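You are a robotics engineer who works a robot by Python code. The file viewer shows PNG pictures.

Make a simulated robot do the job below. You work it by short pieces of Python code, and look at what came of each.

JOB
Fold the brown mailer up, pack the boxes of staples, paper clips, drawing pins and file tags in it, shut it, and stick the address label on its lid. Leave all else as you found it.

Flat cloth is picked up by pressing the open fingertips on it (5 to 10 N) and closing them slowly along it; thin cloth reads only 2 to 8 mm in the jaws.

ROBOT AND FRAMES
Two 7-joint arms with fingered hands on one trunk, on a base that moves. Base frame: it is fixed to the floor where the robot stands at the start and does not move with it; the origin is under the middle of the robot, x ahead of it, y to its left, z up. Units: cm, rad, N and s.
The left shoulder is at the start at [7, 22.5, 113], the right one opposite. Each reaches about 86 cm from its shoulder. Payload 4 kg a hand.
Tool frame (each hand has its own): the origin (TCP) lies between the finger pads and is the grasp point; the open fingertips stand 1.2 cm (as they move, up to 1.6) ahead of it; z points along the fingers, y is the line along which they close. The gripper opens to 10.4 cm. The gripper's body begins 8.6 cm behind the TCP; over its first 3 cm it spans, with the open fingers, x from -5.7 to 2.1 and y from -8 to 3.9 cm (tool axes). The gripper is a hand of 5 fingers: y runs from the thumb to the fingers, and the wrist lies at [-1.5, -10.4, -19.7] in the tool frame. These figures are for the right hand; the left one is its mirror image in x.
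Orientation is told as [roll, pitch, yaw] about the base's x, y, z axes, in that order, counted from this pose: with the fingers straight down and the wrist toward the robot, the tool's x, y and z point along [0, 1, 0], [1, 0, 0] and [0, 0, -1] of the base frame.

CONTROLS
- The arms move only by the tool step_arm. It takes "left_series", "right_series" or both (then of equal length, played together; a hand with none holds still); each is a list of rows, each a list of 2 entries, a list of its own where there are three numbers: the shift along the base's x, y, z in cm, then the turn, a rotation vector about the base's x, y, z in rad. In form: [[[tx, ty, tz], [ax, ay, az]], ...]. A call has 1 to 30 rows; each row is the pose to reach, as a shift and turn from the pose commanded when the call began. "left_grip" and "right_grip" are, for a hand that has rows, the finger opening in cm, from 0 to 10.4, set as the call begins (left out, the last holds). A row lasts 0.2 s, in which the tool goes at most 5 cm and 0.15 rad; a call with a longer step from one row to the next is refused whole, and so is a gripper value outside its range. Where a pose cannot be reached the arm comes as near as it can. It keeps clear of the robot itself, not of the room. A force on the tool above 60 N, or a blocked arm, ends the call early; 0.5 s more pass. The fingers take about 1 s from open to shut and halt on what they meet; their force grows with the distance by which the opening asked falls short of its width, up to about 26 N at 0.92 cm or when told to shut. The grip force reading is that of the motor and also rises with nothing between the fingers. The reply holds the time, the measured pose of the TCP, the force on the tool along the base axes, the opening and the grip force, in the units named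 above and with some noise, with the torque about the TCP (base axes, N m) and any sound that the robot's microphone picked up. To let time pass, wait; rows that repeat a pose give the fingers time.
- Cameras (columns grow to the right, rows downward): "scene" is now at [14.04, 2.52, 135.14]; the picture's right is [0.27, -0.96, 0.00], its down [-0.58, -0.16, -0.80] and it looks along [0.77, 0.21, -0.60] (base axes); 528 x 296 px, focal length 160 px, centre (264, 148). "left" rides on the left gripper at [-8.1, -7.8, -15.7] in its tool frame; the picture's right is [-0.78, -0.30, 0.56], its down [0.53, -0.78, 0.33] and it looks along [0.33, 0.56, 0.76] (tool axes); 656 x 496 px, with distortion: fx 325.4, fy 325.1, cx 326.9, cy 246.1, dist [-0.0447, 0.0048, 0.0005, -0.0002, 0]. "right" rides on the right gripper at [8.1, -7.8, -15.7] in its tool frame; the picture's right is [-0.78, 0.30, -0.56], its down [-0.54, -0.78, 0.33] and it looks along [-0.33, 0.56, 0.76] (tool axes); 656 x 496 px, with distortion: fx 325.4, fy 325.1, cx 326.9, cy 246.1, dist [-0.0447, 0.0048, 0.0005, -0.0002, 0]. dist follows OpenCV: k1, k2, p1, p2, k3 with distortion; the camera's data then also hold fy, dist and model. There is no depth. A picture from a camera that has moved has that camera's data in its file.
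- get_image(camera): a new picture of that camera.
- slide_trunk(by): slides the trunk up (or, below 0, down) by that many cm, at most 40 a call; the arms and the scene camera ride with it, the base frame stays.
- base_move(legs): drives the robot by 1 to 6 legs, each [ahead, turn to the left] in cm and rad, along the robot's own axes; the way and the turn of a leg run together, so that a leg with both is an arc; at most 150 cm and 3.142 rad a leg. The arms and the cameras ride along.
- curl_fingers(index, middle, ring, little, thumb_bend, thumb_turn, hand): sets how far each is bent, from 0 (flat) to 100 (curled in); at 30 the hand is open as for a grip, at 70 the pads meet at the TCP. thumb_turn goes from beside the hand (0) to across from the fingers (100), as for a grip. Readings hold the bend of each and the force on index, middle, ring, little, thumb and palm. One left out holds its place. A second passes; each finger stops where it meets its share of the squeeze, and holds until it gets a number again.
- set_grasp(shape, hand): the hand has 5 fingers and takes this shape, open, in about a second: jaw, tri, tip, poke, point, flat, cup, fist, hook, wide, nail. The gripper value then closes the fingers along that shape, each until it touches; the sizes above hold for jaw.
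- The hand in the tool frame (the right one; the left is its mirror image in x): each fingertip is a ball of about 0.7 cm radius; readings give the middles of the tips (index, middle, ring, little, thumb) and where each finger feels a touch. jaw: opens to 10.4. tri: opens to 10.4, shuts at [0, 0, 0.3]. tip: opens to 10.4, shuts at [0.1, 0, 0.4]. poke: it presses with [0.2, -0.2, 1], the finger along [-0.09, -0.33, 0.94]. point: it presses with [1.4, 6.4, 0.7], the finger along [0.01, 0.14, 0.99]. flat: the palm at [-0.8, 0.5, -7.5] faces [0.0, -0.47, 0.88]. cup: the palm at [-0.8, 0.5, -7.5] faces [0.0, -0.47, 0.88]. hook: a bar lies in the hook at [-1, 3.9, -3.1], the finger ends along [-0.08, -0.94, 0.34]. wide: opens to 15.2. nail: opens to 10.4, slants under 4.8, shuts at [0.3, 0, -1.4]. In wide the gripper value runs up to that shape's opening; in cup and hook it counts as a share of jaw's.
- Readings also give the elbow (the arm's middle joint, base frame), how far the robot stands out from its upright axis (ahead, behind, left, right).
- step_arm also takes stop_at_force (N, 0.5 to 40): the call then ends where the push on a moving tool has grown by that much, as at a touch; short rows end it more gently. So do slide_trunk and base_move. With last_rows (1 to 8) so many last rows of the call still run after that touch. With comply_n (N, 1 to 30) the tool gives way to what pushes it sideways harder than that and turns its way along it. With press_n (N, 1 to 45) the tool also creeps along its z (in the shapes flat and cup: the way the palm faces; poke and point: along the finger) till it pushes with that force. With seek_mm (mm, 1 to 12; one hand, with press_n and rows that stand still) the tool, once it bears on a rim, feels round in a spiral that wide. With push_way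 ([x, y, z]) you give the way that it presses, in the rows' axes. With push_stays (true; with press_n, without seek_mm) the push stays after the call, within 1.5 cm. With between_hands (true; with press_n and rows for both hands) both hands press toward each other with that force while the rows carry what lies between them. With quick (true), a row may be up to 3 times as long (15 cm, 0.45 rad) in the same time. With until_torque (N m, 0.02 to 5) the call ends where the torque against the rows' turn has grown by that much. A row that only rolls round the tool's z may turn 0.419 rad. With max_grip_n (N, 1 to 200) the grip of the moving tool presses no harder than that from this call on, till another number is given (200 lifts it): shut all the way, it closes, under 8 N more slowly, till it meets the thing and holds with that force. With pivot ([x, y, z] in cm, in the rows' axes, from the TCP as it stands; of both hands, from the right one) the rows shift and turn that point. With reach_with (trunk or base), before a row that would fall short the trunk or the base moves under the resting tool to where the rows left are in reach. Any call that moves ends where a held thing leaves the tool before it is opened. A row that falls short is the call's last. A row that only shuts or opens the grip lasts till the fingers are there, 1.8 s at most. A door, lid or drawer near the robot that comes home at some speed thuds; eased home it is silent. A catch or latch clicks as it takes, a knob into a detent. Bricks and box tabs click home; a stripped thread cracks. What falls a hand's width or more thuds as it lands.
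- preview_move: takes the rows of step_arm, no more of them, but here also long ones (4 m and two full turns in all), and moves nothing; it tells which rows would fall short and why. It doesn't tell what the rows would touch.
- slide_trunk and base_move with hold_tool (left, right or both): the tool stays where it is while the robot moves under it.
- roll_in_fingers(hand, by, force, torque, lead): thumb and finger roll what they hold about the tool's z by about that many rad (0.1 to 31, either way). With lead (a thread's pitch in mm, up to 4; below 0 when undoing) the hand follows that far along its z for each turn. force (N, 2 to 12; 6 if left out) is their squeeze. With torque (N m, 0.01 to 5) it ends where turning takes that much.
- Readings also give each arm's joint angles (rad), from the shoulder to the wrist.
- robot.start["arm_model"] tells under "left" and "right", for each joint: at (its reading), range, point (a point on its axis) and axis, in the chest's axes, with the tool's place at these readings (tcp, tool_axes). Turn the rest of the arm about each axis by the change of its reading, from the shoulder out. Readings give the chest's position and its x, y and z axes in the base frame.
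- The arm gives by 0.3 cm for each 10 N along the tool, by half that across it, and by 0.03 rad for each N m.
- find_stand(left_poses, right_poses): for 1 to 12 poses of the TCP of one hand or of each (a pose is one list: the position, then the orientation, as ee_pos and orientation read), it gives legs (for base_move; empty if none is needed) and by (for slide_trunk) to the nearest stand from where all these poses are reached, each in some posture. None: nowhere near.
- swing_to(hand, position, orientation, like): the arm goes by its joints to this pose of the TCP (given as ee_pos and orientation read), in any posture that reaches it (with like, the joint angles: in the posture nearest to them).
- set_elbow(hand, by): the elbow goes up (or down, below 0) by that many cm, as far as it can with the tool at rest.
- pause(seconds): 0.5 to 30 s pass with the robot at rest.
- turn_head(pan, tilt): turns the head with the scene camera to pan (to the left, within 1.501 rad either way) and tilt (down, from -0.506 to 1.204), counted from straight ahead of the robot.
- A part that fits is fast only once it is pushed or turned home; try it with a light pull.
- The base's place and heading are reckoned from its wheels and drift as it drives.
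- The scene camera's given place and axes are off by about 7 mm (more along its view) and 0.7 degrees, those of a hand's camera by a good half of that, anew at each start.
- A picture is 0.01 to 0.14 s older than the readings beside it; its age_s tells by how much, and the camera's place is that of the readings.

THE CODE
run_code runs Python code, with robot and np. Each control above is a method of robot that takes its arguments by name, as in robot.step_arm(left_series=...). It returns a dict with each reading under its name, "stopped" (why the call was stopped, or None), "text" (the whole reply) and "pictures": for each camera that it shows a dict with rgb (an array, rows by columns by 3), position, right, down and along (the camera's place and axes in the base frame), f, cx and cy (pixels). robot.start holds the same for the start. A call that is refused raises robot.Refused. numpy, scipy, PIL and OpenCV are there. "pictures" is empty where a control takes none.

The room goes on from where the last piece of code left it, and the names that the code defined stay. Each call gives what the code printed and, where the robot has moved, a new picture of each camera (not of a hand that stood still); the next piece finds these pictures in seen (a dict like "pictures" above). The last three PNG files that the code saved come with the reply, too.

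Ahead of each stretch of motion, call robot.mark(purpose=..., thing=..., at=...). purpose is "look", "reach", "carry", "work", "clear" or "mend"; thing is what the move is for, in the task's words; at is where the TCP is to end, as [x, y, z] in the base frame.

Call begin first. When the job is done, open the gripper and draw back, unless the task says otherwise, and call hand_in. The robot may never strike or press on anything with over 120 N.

Request:
begin()

```text
The code runs in /workdir/runs/start0.
time_s: 0.0
left_ee_pos: [52.32, 31.86, 101.91]
left_orientation: [0.0, 0.0, 0.001]
left_ft_force: [0.1, -0.3, -0.2]
left_wrist_torque: [0.0, -0.02, 0.02]
left_width: 10.34
left_grip_force: 0.1
left_shape: jaw
left_bend: [30.0, 30.0, 30.0, 30.0, 30.0, 97.0]
left_finger forces: [0.0, 0.0, 0.0, 0.0, 0.0, 0.1]
left_fingertips: [[-0.58, 5.8, 0.32], [1.13, 5.93, 0.38], [2.79, 5.98, 0.06], [4.23, 5.73, -1.92], [-0.03, -5.84, 0.26]]
left_joint angles: [0.948, 1.025, -0.478, 2.021, 1.049, -1.686, 0.634]
left_elbow: [22.53, 49.99, 104.06]
right_ee_pos: [51.0, -10.91, 97.89]
right_orientation: [0.001, 0.0, -0.003]
right_ft_force: [-0.5, 0.2, 0.4]
right_wrist_torque: [0.01, -0.01, 0.0]
right_width: 10.35
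right_grip_force: 0.1
right_shape: jaw
right_bend: [30.0, 30.0, 30.0, 30.0, 30.0, 97.0]
right_finger forces: [0.0, 0.0, 0.0, 0.0, 0.0, 0.0]
right_fingertips: [[0.59, 5.77, 0.3], [-1.04, 5.9, 0.4], [-2.74, 5.98, -0.08], [-4.32, 5.64, -1.87], [-0.02, -5.91, 0.16]]
right_joint angles: [1.765, 0.709, -1.632, 2.101, 1.091, -1.447, 1.435]
right_elbow: [32.68, -42.59, 117.97]
trunk travel left (down, up): [-62.5, 31.5]
robot x, y, heading: [-0.32, 0.12, -0.004]
stands out: [59.8, 27.0, 58.3, 48.9]
chest position: [0.09, 0.03, 112.99]
chest axes: [[1.0, 0.0, -0.0002], [0.0, 1.0, -0.0001], [0.0002, 0.0001, 1.0]]
head pan, tilt: [0.271, 0.641]
at 0 s; pictures: scene, right, left
```

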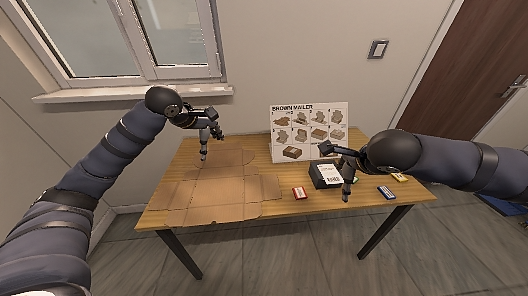

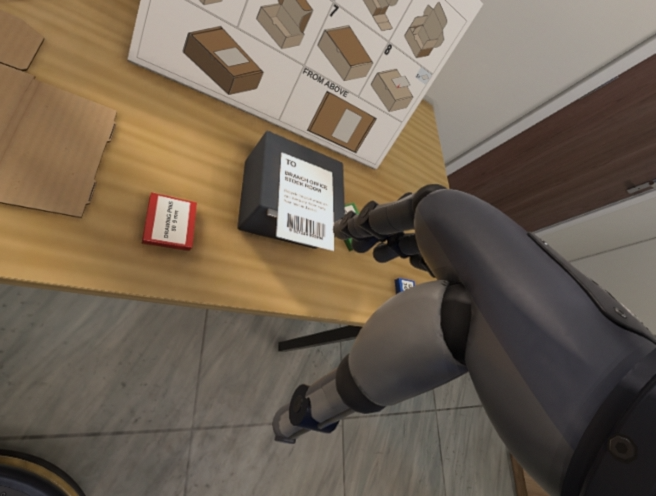

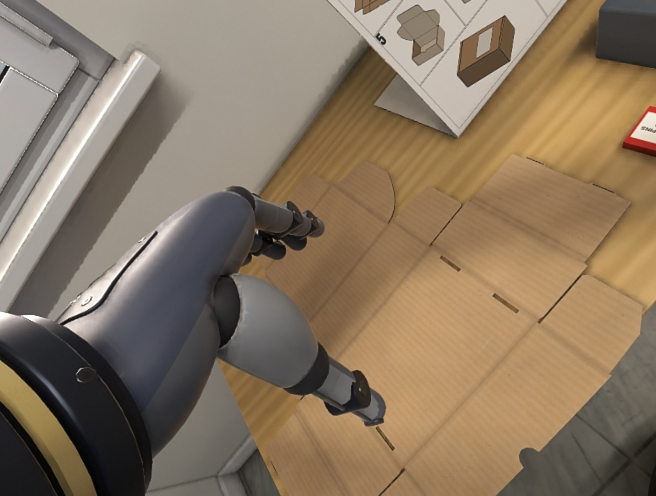

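```python
import numpy as np, cv2, json, os
from PIL import Image
print(robot.start.keys())
for k,v in robot.start.items():
    if k not in('pictures',): print(k, v if k!='text' else '')
P=robot.start['pictures']
for c in P:
    print(c,{k:v for k,v in P[c].items() if k!='rgb'})
def save(img,name,scale=1,box=None):
    im=Image.fromarray(img)
    if box: im=im.crop(box)
    im=im.resize((int(im.width*scale),int(im.height*scale)),Image.LANCZOS)
    im.save(name)
save(P['scene']['rgb'],'s.png',4,(120,80,450,250))
save(P['right']['rgb'],'r.png',3,(100,0,500,300))
save(P['left']['rgb'],'l.png',2)
print(os.getcwd())
```

```text
dict_keys(['stopped', 'text', 'time_s', 'left_ee_pos', 'left_orientation', 'left_ft_force', 'left_wrist_torque', 'left_width', 'left_grip_force', 'left_shape', 'left_bend', 'left_finger forces', 'left_fingertips', 'left_joint angles', 'left_elbow', 'right_ee_pos', 'right_orientation', 'right_ft_force', 'right_wrist_torque', 'right_width', 'right_grip_force', 'right_shape', 'right_bend', 'right_finger forces', 'right_fingertips', 'right_joint angles', 'right_elbow', 'trunk travel left (down, up)', 'robot x, y, heading', 'stands out', 'chest position', 'chest axes', 'head pan, tilt', 'pictures', 'arm_model'])
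stopped None
text 
time_s 0.0
left_ee_pos [52.32, 31.86, 101.91]
left_orientation [0.0, 0.0, 0.001]
left_ft_force [0.1, -0.3, -0.2]
left_wrist_torque [0.0, -0.02, 0.02]
left_width 10.34
left_grip_force 0.1
left_shape jaw
left_bend [30.0, 30.0, 30.0, 30.0, 30.0, 97.0]
left_finger forces [0.0, 0.0, 0.0, 0.0, 0.0, 0.1]
left_fingertips [[-0.58, 5.8, 0.32], [1.13, 5.93, 0.38], [2.79, 5.98, 0.06], [4.23, 5.73, -1.92], [-0.03, -5.84, 0.26]]
left_joint angles [0.948, 1.025, -0.478, 2.021, 1.049, -1.686, 0.634]
left_elbow [22.53, 49.99, 104.06]
right_ee_pos [51.0, -10.91, 97.89]
right_orientation [0.001, 0.0, -0.003]
right_ft_force [-0.5, 0.2, 0.4]
right_wrist_torque [0.01, -0.01, 0.0]
right_width 10.35
right_grip_force 0.1
right_shape jaw
right_bend [30.0, 30.0, 30.0, 30.0, 30.0, 97.0]
right_finger forces [0.0, 0.0, 0.0, 0.0, 0.0, 0.0]
right_fingertips [[0.59, 5.77, 0.3], [-1.04, 5.9, 0.4], [-2.74, 5.98, -0.08], [-4.32, 5.64, -1.87], [-0.02, -5.91, 0.16]]
right_joint angles [1.765, 0.709, -1.632, 2.101, 1.091, -1.447, 1.435]
right_elbow [32.68, -42.59, 117.97]
trunk travel left (down, up) [-62.5, 31.5]
robot x, y, heading [-0.32, 0.12, -0.004]
stands out [59.8, 27.0, 58.3, 48.9]
chest position [0.09, 0.03, 112.99]
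chest axes [[1.0, 0.0, -0.0002], [0.0, 1.0, -0.0001], [0.0002, 0.0001, 1.0]]
head pan, tilt [0.271, 0.641]
arm_model {'left': {'at': [0.94771, 1.02486, -0.47857, 2.02109, 1.04912, -1.68564, 0.63286], 'range': [[-1.15192, 2.96706], [-0.40143, 2.56563], [-2.56563, 2.56563], [0.03491, 2.51327], [-2.86234, 2.86234], [-2.00713, 2.00713], [-3.00197, 3.00197]], 'point': [[6.98, 15.49, 0.01], [6.98, 22.49, 0.01], [11.16, 30.95, -2.99], [22.57, 50.22, -9.0], [29.72, 45.72, -3.42], [41.75, 33.34, 8.68], [45.06, 33.34, 4.29]], 'axis': [[0.0, -1.0, -0.0001], [0.5834, -0.0001, 0.8122], [-0.4218, -0.8546, 0.3029], [0.3474, -0.4609, -0.8166], [-0.5704, 0.5873, -0.5742], [-0.4721, -0.8065, -0.3559], [-0.6023, 0.0004, 0.7983]], 'slides': [False, False, False, False, False, False, False], 'tcp': [52.2, 31.83, -11.04], 'tool_axes': [[0.0, 1.0, -0.0004], [1.0, 0.0, 0.0006], [0.0006, -0.0004, -1.0]]}, 'right': {'at': [1.76366, 0.70878, -1.63206, 2.10173, 1.09066, -1.44688, 1.43536], 'range': [[-1.15192, 2.96706], [-0.40143, 2.56563], [-2.56563, 2.56563], [0.03491, 2.51327], [-2.86234, 2.86234], [-2.00713, 2.00713], [-3.00197, 3.00197]], 'point': [[6.98, -15.51, 0.01], [6.98, -22.51, 0.01], [14.36, -28.95, 1.45], [32.87, -42.47, 4.94], [36.62, -33.08, 5.08], [40.47, -12.36, 4.7], [43.78, -12.36, 0.31]], 'axis': [[0.0, -1.0, -0.0001], [0.1919, 0.0001, -0.9814], [0.745, -0.6509, 0.1456], [-0.1524, 0.0464, 0.9872], [0.1827, 0.983, -0.018], [0.7911, -0.1361, 0.5964], [0.6019, -0.0008, -0.7986]], 'slides': [False, False, False, False, False, False, False], 'tcp': [50.92, -10.87, -15.02], 'tool_axes': [[0.0013, 1.0, 0.0], [1.0, -0.0013, 0.0001], [0.0001, 0.0, -1.0]]}}
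scene {'position': array([ 14.04,   2.52, 135.14]), 'right': array([ 0.2679, -0.9634,  0.    ]), 'down': array([-0.5754, -0.16  , -0.8021]), 'along': array([ 0.7728,  0.2149, -0.5972]), 'f': 160.5, 'cx': 264.0, 'cy': 148.0, 'age_s': 0.02}
right {'position': array([ 43.19,  -2.75, 113.46]), 'right': array([ 0.2944, -0.7768,  0.5568]), 'down': array([-0.7777, -0.5333, -0.3329]), 'along': array([ 0.5555, -0.335 , -0.761 ]), 'f': 325.4, 'cx': 326.9, 'cy': 246.1, 'fy': 325.1, 'dist': array([-0.0447,  0.0048,  0.0005, -0.0002,  0.    ]), 'model': 'radial', 'age_s': 0.043}
left {'position': array([ 44.44,  23.73, 117.63]), 'right': array([-0.2963, -0.7756, -0.5573]), 'down': array([-0.776 ,  0.5357, -0.333 ]), 'along': array([ 0.5568,  0.3338, -0.7606]), 'f': 325.4, 'cx': 326.9, 'cy': 246.1, 'fy': 325.1, 'dist': array([-0.0447,  0.0048,  0.0005, -0.0002,  0.    ]), 'model': 'radial', 'age_s': 0.024}
/workdir/runs/start0
at 0 s; pictures: s.png, r.png, l.png
```

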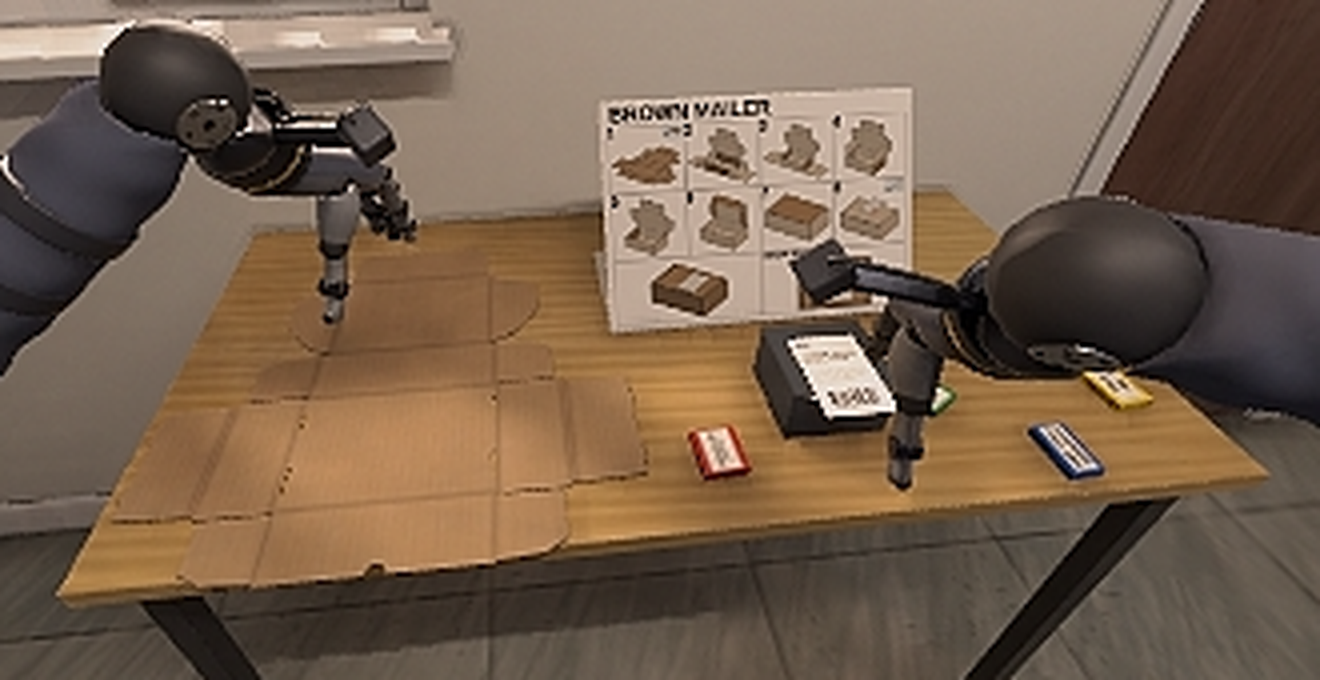

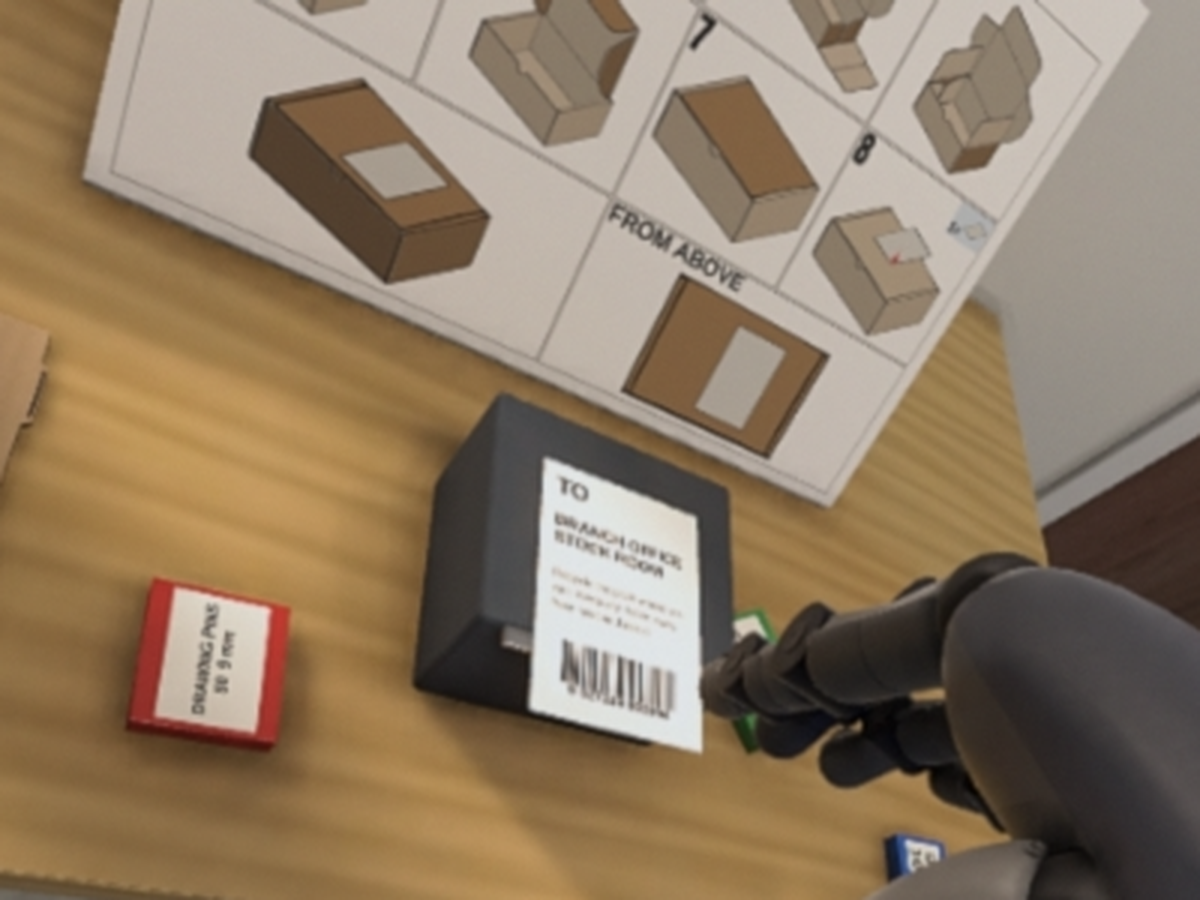

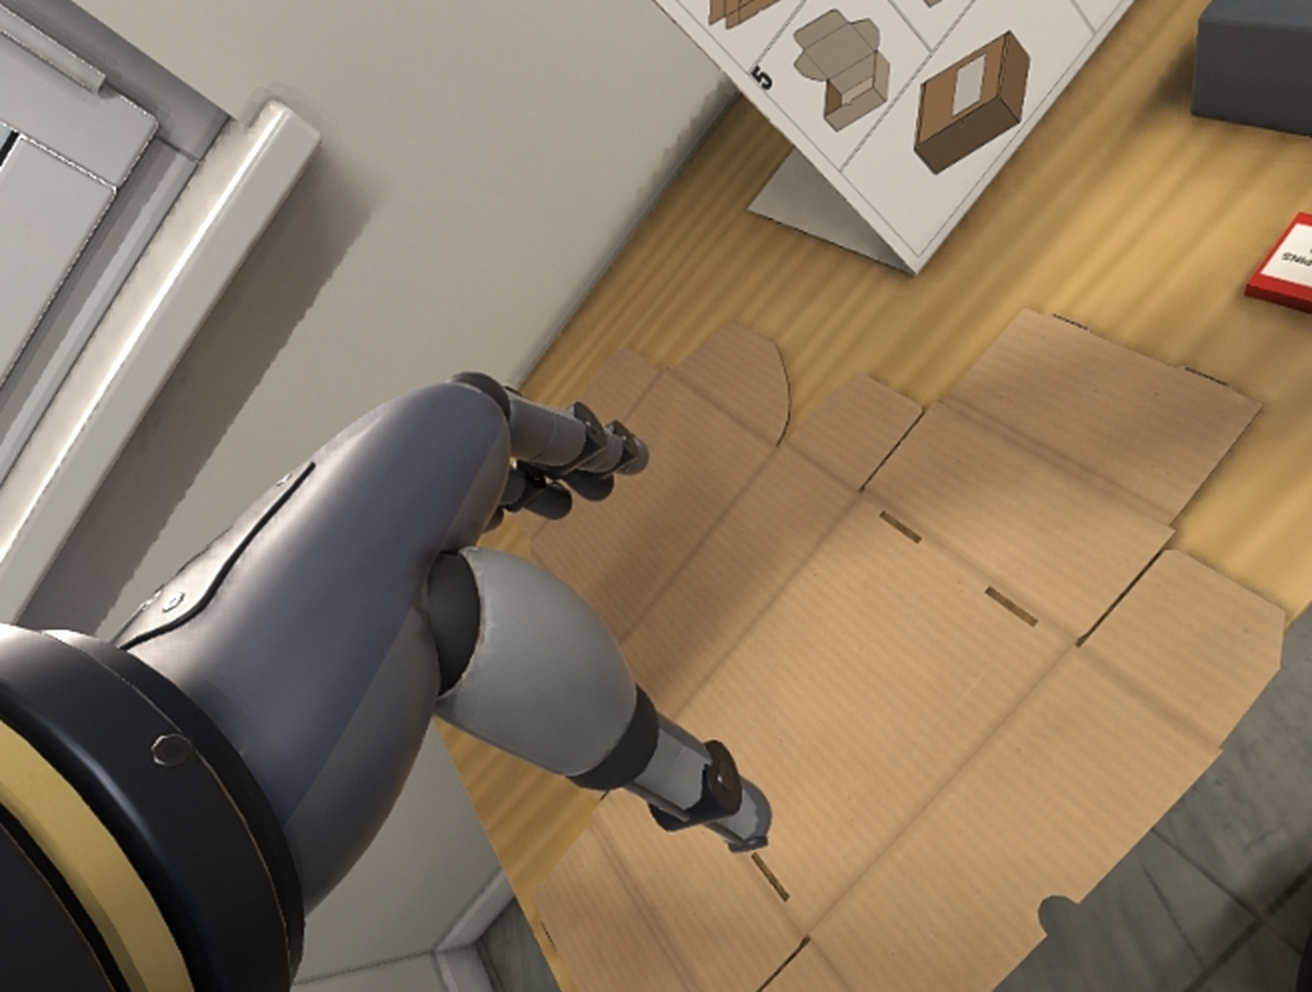

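```python
from scipy.spatial.transform import Rotation as Rot
def getpic(c,n=1):
    ims=[]
    for i in range(n):
        r=robot.get_image(camera=c)
        p=r['pictures'][c]
        ims.append(p['rgb'].astype(float))
    p=dict(p); p['rgb']=np.clip(np.mean(ims,0),0,255).astype(np.uint8)
    return p
def KD(p):
    K=np.array([[p['f'],0,p['cx']],[0,p.get('fy',p['f']),p['cy']],[0,0,1.]])
    D=np.array(p.get('dist',np.zeros(5)),float)
    return K,D
def Rc(p): return np.array([p['right'],p['down'],p['along']])
def ray(p,u,v):
    K,D=KD(p)
    x=cv2.undistortPoints(np.array([[[u,v]]],float),K,D)[0,0]
    d=Rc(p).T@np.array([x[0],x[1],1]); return d/np.linalg.norm(d)
def onz(p,u,v,z):
    d=ray(p,u,v); o=np.array(p['position']); return o+d*(z-o[2])/d[2]
def proj(p,X):
    K,D=KD(p); X=np.atleast_2d(np.array(X,float))
    Y=(X-p['position'])@Rc(p).T
    return cv2.projectPoints(Y,np.zeros(3),np.zeros(3),K,D)[0].reshape(-1,2)
def tri(obs):
    A=np.zeros((3,3));b=np.zeros(3)
    for p,u,v in obs:
        d=ray(p,u,v);M=np.eye(3)-np.outer(d,d);A+=M;b+=M@np.array(p['position'])
    X=np.linalg.solve(A,b)
    return X,[np.round(proj(p,X)[0]-[u,v],1) for p,u,v in obs]
def planeview(p,O,U,V,w,h,s):
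    a,b=np.meshgrid(np.arange(int(w*s))/s,np.arange(int(h*s))/s)
    X=np.array(O)+a[...,None]*np.array(U)+b[...,None]*np.array(V)
    Y=(X.reshape(-1,3)-p['position'])@Rc(p).T
    K,D=KD(p)
    x=Y[:,0]/Y[:,2];y=Y[:,1]/Y[:,2];r2=x*x+y*y
    k=1+D[0]*r2+D[1]*r2*r2
    xd=x*k+2*D[2]*x*y+D[3]*(r2+2*x*x); yd=y*k+D[2]*(r2+2*y*y)+2*D[3]*x*y
    u=K[0,0]*xd+K[0,2];v=K[1,1]*yd+K[1,2]
    u[(Y[:,2]<0.1)|(r2>4)]=-100
    return cv2.remap(p['rgb'],u.reshape(a.shape).astype(np.float32),v.reshape(a.shape).astype(np.float32),cv2.INTER_CUBIC)
def top(p,z,x0,x1,y0,y1,s=15,name=None,grid=5):
    im=planeview(p,[x1,y1,z],[0,-1,0],[-1,0,0],y1-y0,x1-x0,s).copy()
    if grid:
        ov=im.copy()
        for x in np.arange(np.ceil(x0/grid)*grid,x1,grid):
            r=int(round((x1-x)*s)); cv2.line(ov,(0,r),(im.shape[1],r),(0,255,255),1); cv2.putText(im,'%g'%x,(2,r-2),0,0.45,(0,0,255),1);cv2.putText(ov,'%g'%x,(2,r-2),0,0.45,(0,0,255),1)
        for y in np.arange(np.ceil(y0/grid)*grid,y1,grid):
            c=int(round((y1-y)*s)); cv2.line(ov,(c,0),(c,im.shape[0]),(0,255,255),1); cv2.putText(im,'%g'%y,(c+2,12),0,0.45,(0,0,255),1);cv2.putText(ov,'%g'%y,(c+2,12),0,0.45,(0,0,255),1)
        im=(0.7*im+0.3*ov).astype(np.uint8)
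    if name: Image.fromarray(im).save(name)
    return im
S0=getpic('scene',8);L0=getpic('left',6);R0_=getpic('right',6)
save(S0['rgb'],'s.png',8,(265,95,355,170))
save(L0['rgb'],'l.png',4,(328,60,656,340))
save(R0_['rgb'],'r.png',4,(0,0,330,300))
```

```text
at 0 s; pictures: s.png, l.png, r.png
```

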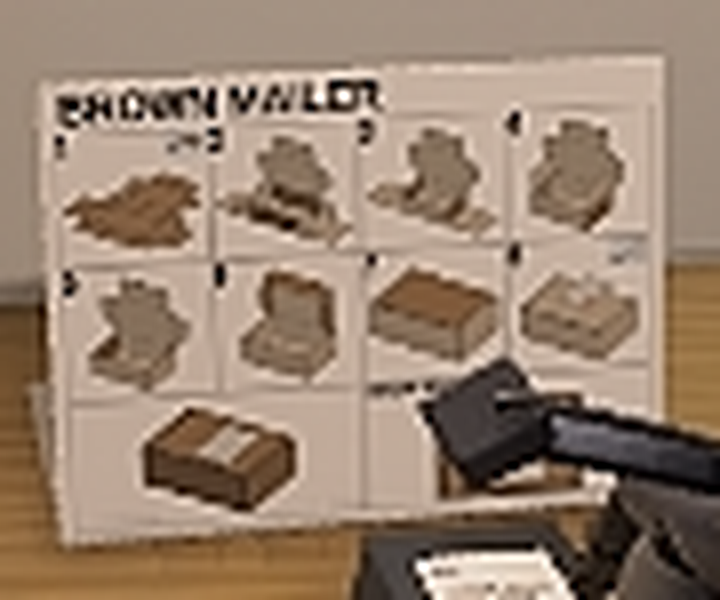

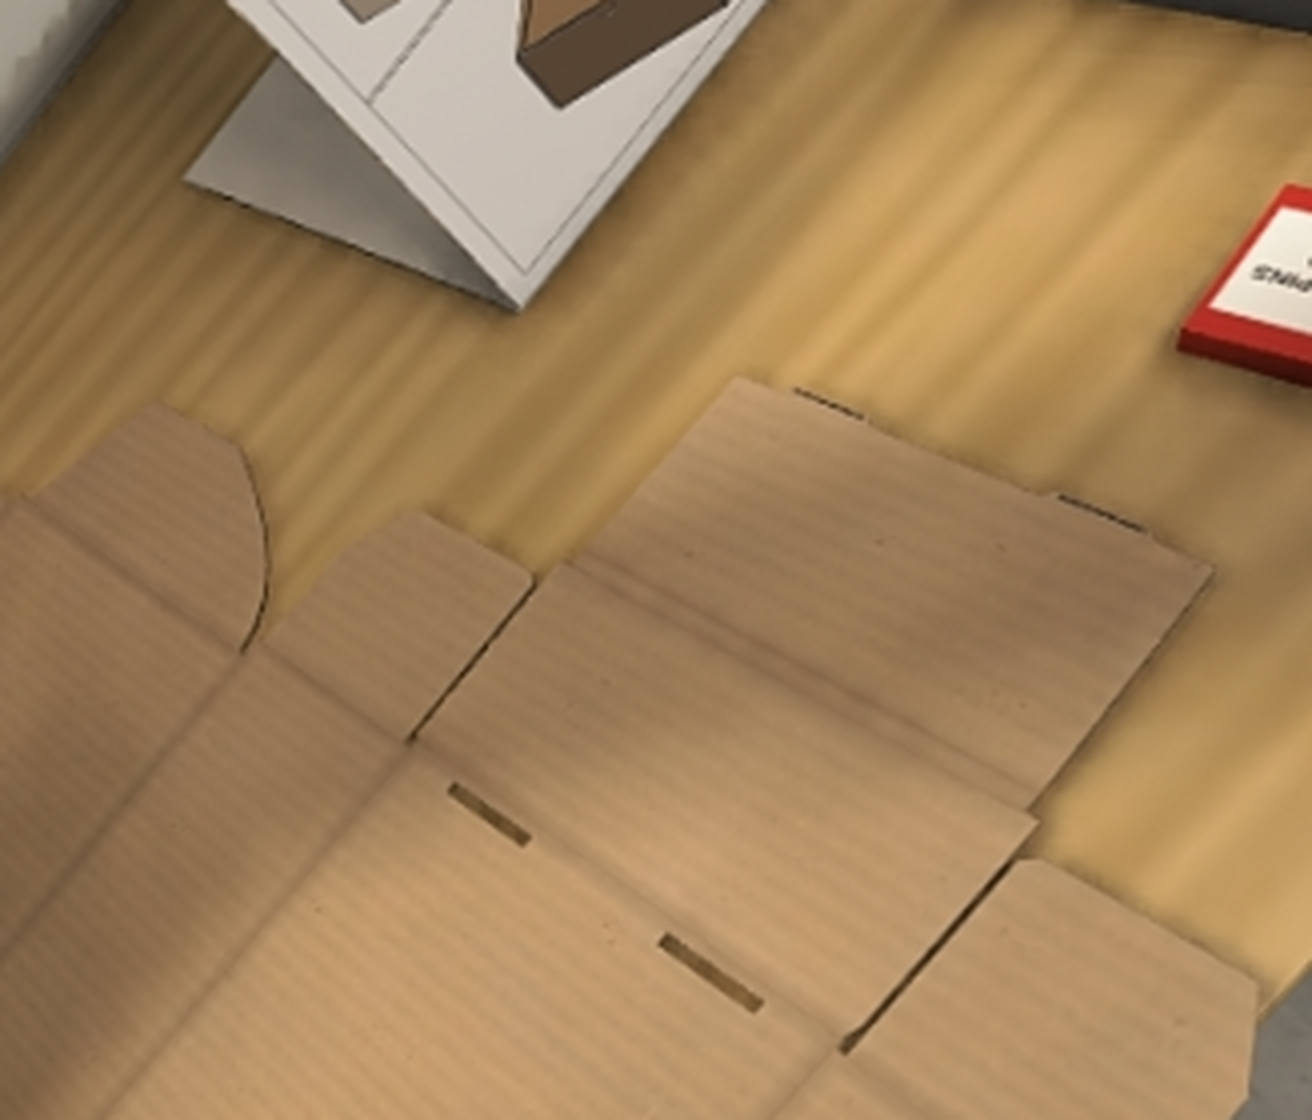

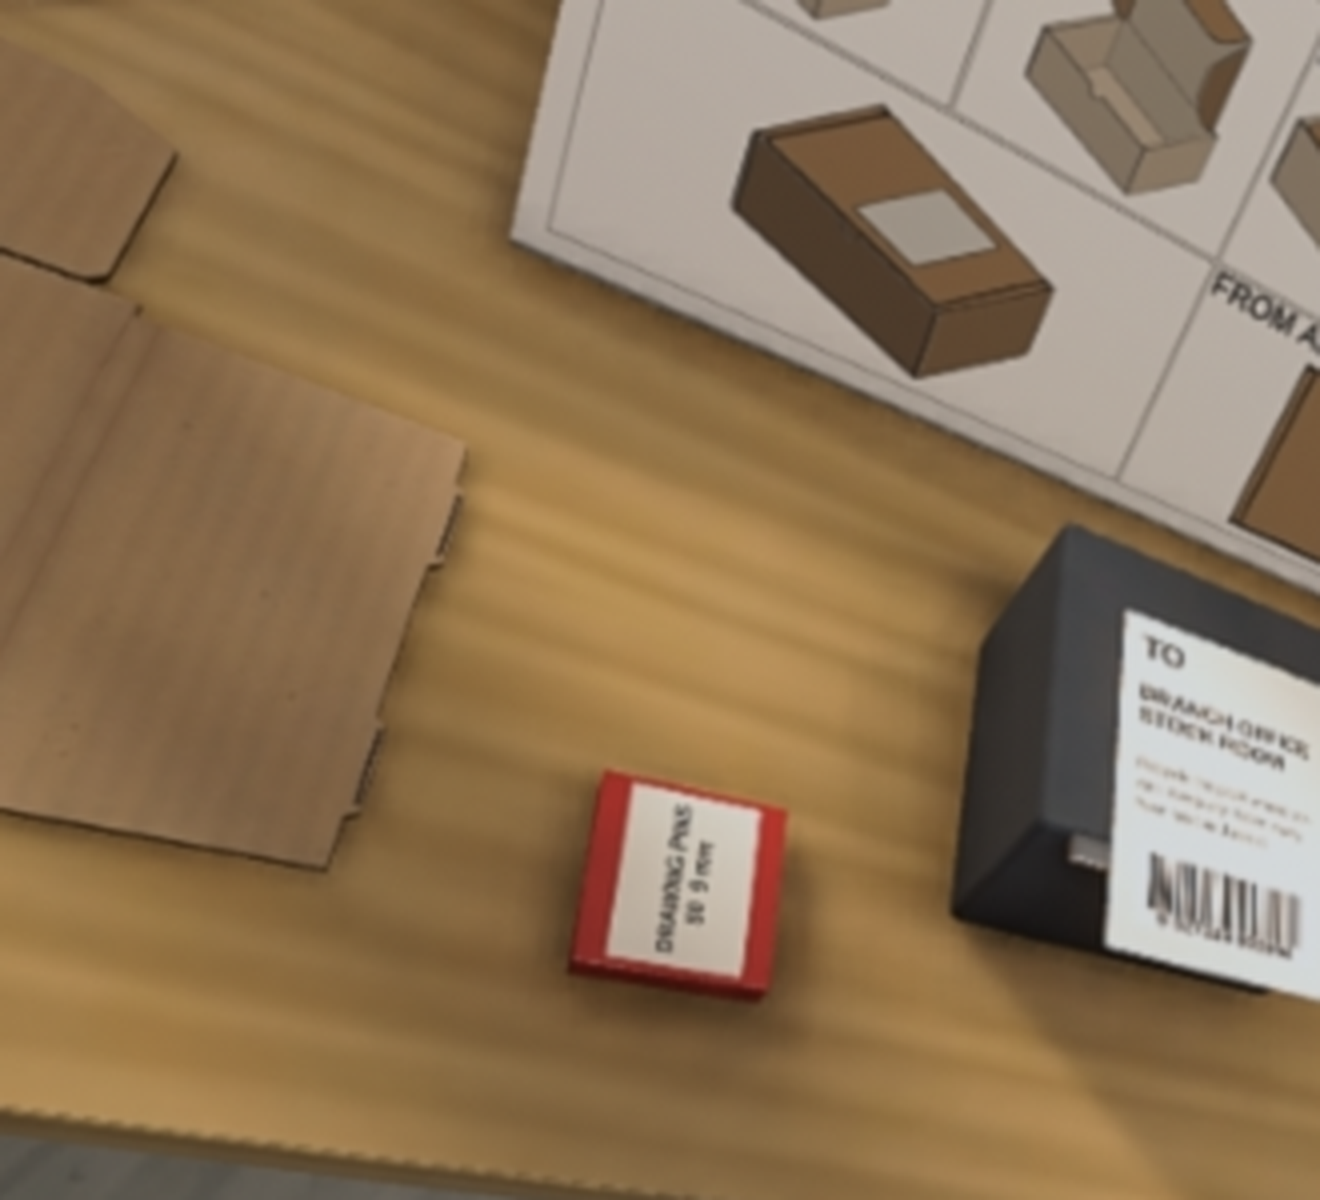

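```python
def l_(u,v): return (L0,328+(u+0.5)/4-0.5,60+(v+0.5)/4-0.5)
def r_(u,v): return (R0_,(u+0.5)/4-0.5,(v+0.5)/4-0.5)
for nm,a,b in [('wing far',(738,377),(467,445)),('wing near',(1214,567),(327,866)),('card',(521,308),(511,240)),('ear',(425,512),(177,153)),('step',(567,562),(138,305))]:
    print(nm,tri([l_(*a),r_(*b)]))
```

```text
wing far (array([69.40166631, 12.54447132, 76.58213644]), [array([1.2, 2.1]), array([ 1.8, -2. ])])
wing near (array([56.50203259,  7.40604325, 76.29666789]), [array([2.6, 3.5]), array([ 3. , -3.3])])
card (array([76.62580856, 16.11953343, 77.00003897]), [array([1. , 1.9]), array([ 1.5, -1.8])])
ear (array([71.59101964, 22.84526049, 77.1707435 ]), [array([0.7, 1.3]), array([ 1.3, -1.4])])
step (array([66.82921132, 20.14143699, 77.01600056]), [array([1.1, 1.9]), array([ 1.9, -2. ])])
at 0 s; pictures: none, as the robot has not moved
```

```python
top(L0,76.5,30,100,0,75,14,'l.png');top(S0,76.5,30,105,-50,80,10,'s.png');top(R0_,76.5,35,90,-45,35,14,'r.png');
```

```text
at 0 s; pictures: l.png, s.png, r.png
```

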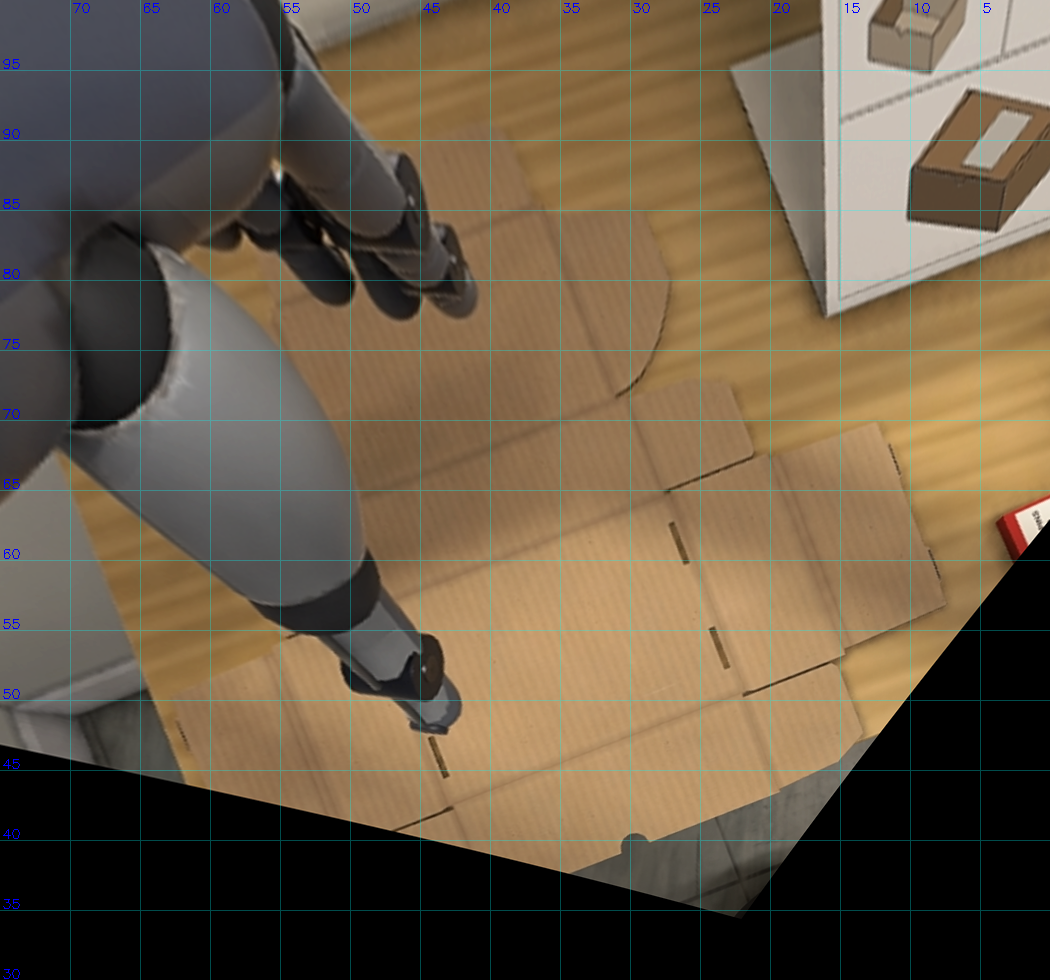

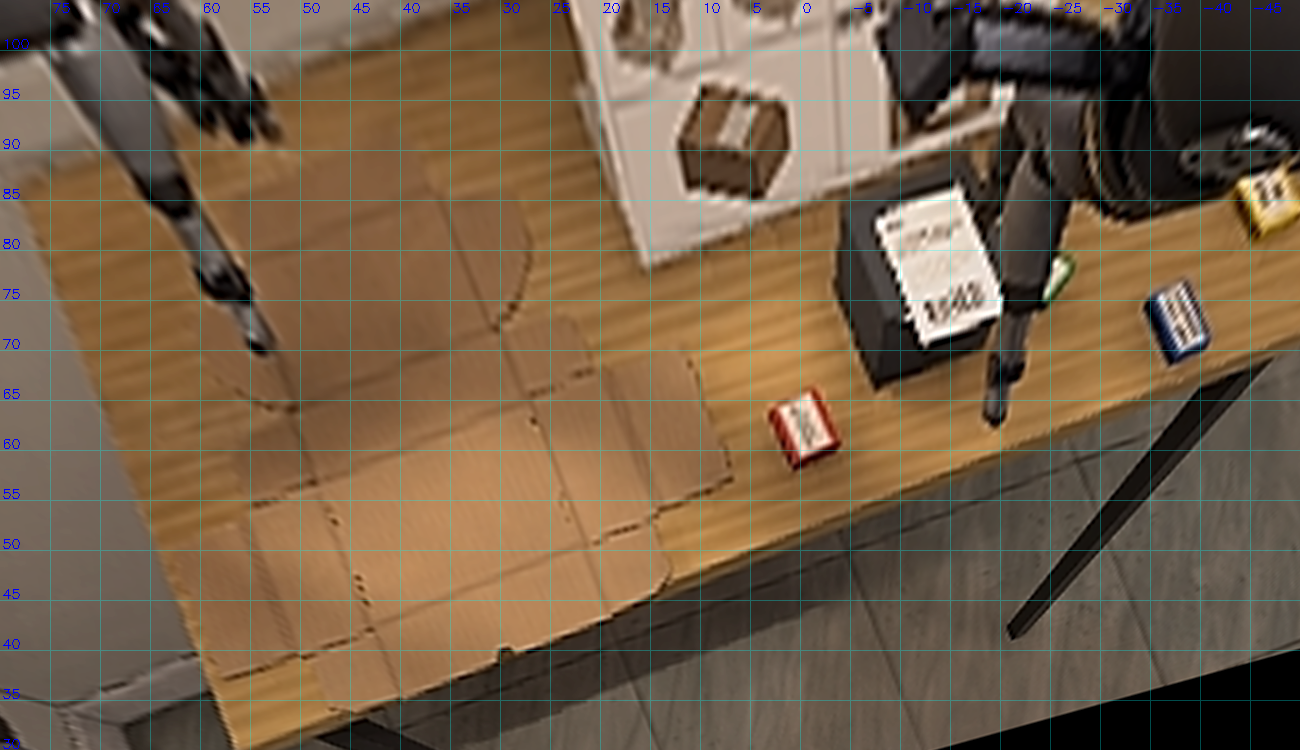

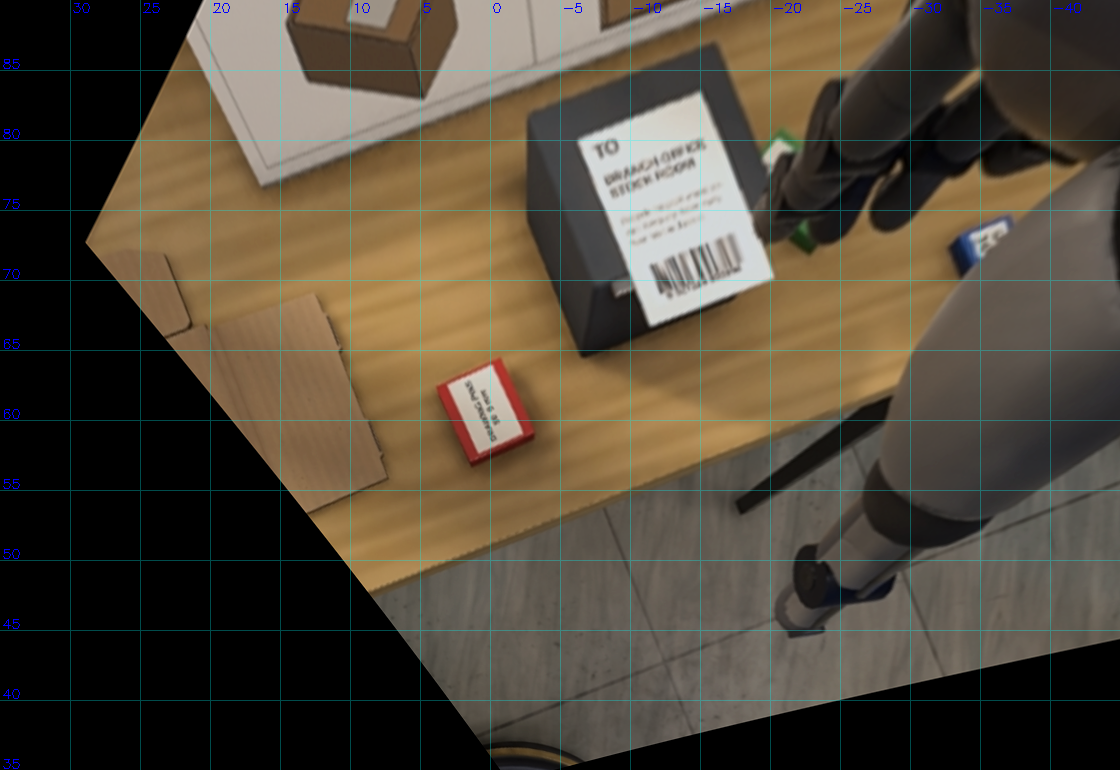

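```python
class Fr:
    def __init__(s,x,y,z,th): s.o=np.array([x,y,z],float); s.th=th; s.R=Rot.from_euler('z',th).as_matrix()
    def w(s,p): return np.array(p,float)@s.R.T+s.o
    def m(s,p): return (np.array(p,float)-s.o)@s.R
M=Fr(53.7,35,76.5,0.368)
def topM(p,z,u0,u1,v0,v1,s=15,name=None,grid=5,F=None):
    F=F or M
    im=planeview(p,F.w([u1,v1,z]),-F.R[:,1],-F.R[:,0],v1-v0,u1-u0,s).copy()
    if grid:
        ov=im.copy()
        for x in np.arange(np.ceil(u0/grid)*grid,u1,grid):
            r=int(round((u1-x)*s)); cv2.line(ov,(0,r),(im.shape[1],r),(0,255,255),1)
            for q in(im,ov): cv2.putText(q,'%g'%x,(2,r-2),0,0.45,(0,0,255),1)
        for y in np.arange(np.ceil(v0/grid)*grid,v1,grid):
            c=int(round((v1-y)*s)); cv2.line(ov,(c,0),(c,im.shape[0]),(0,255,255),1)
            for q in(im,ov): cv2.putText(q,'%g'%y,(c+2,12),0,0.45,(0,0,255),1)
        im=(0.75*im+0.25*ov).astype(np.uint8)
    if name: Image.fromarray(im).save(name)
    return im
topM(L0,0,-18,40,-30,30,20,'l.png');topM(S0,0,-20,50,-110,35,10,'s.png')
# card plane
def px(p,u,v): return (p,u,v)
c0=onz(R0_,127.4,59.6,76.5); c1=onz(R0_,100+828/3,507/3,76.5)
print(M.m(c0),M.m(c1))
U=(c1-c0)/np.linalg.norm(c1-c0); W=np.linalg.norm(c1-c0)
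# top-left corner from scene camera in plane perpendicular to U
d=ray(S0,265+42/8-0.5,95+80/8-0.5);o=S0['position'];t=((c0-o)@U)/(d@U);print(M.m(o+t*d))
d=ray(S0,265+664/8-0.5,95+56/8-0.5);o=S0['position'];t=((c1-o)@U)/(d@U);ct=o+t*d;print(M.m(ct))
V=(ct-c1);H=np.linalg.norm(V);V/=H
Image.fromarray(planeview(R0_,c0+V*(H+1)-U,U,-V,W+2,H+2,28)).save('r.png')
```

```text
[ 14.72024722 -25.7027813    0.        ] [ 14.69584903 -67.72126461   0.        ]
[ 23.08507892 -25.70763837  30.12531212]
[ 29.0428171  -67.72959523  27.82699707]
at 0 s; pictures: l.png, s.png, r.png
```

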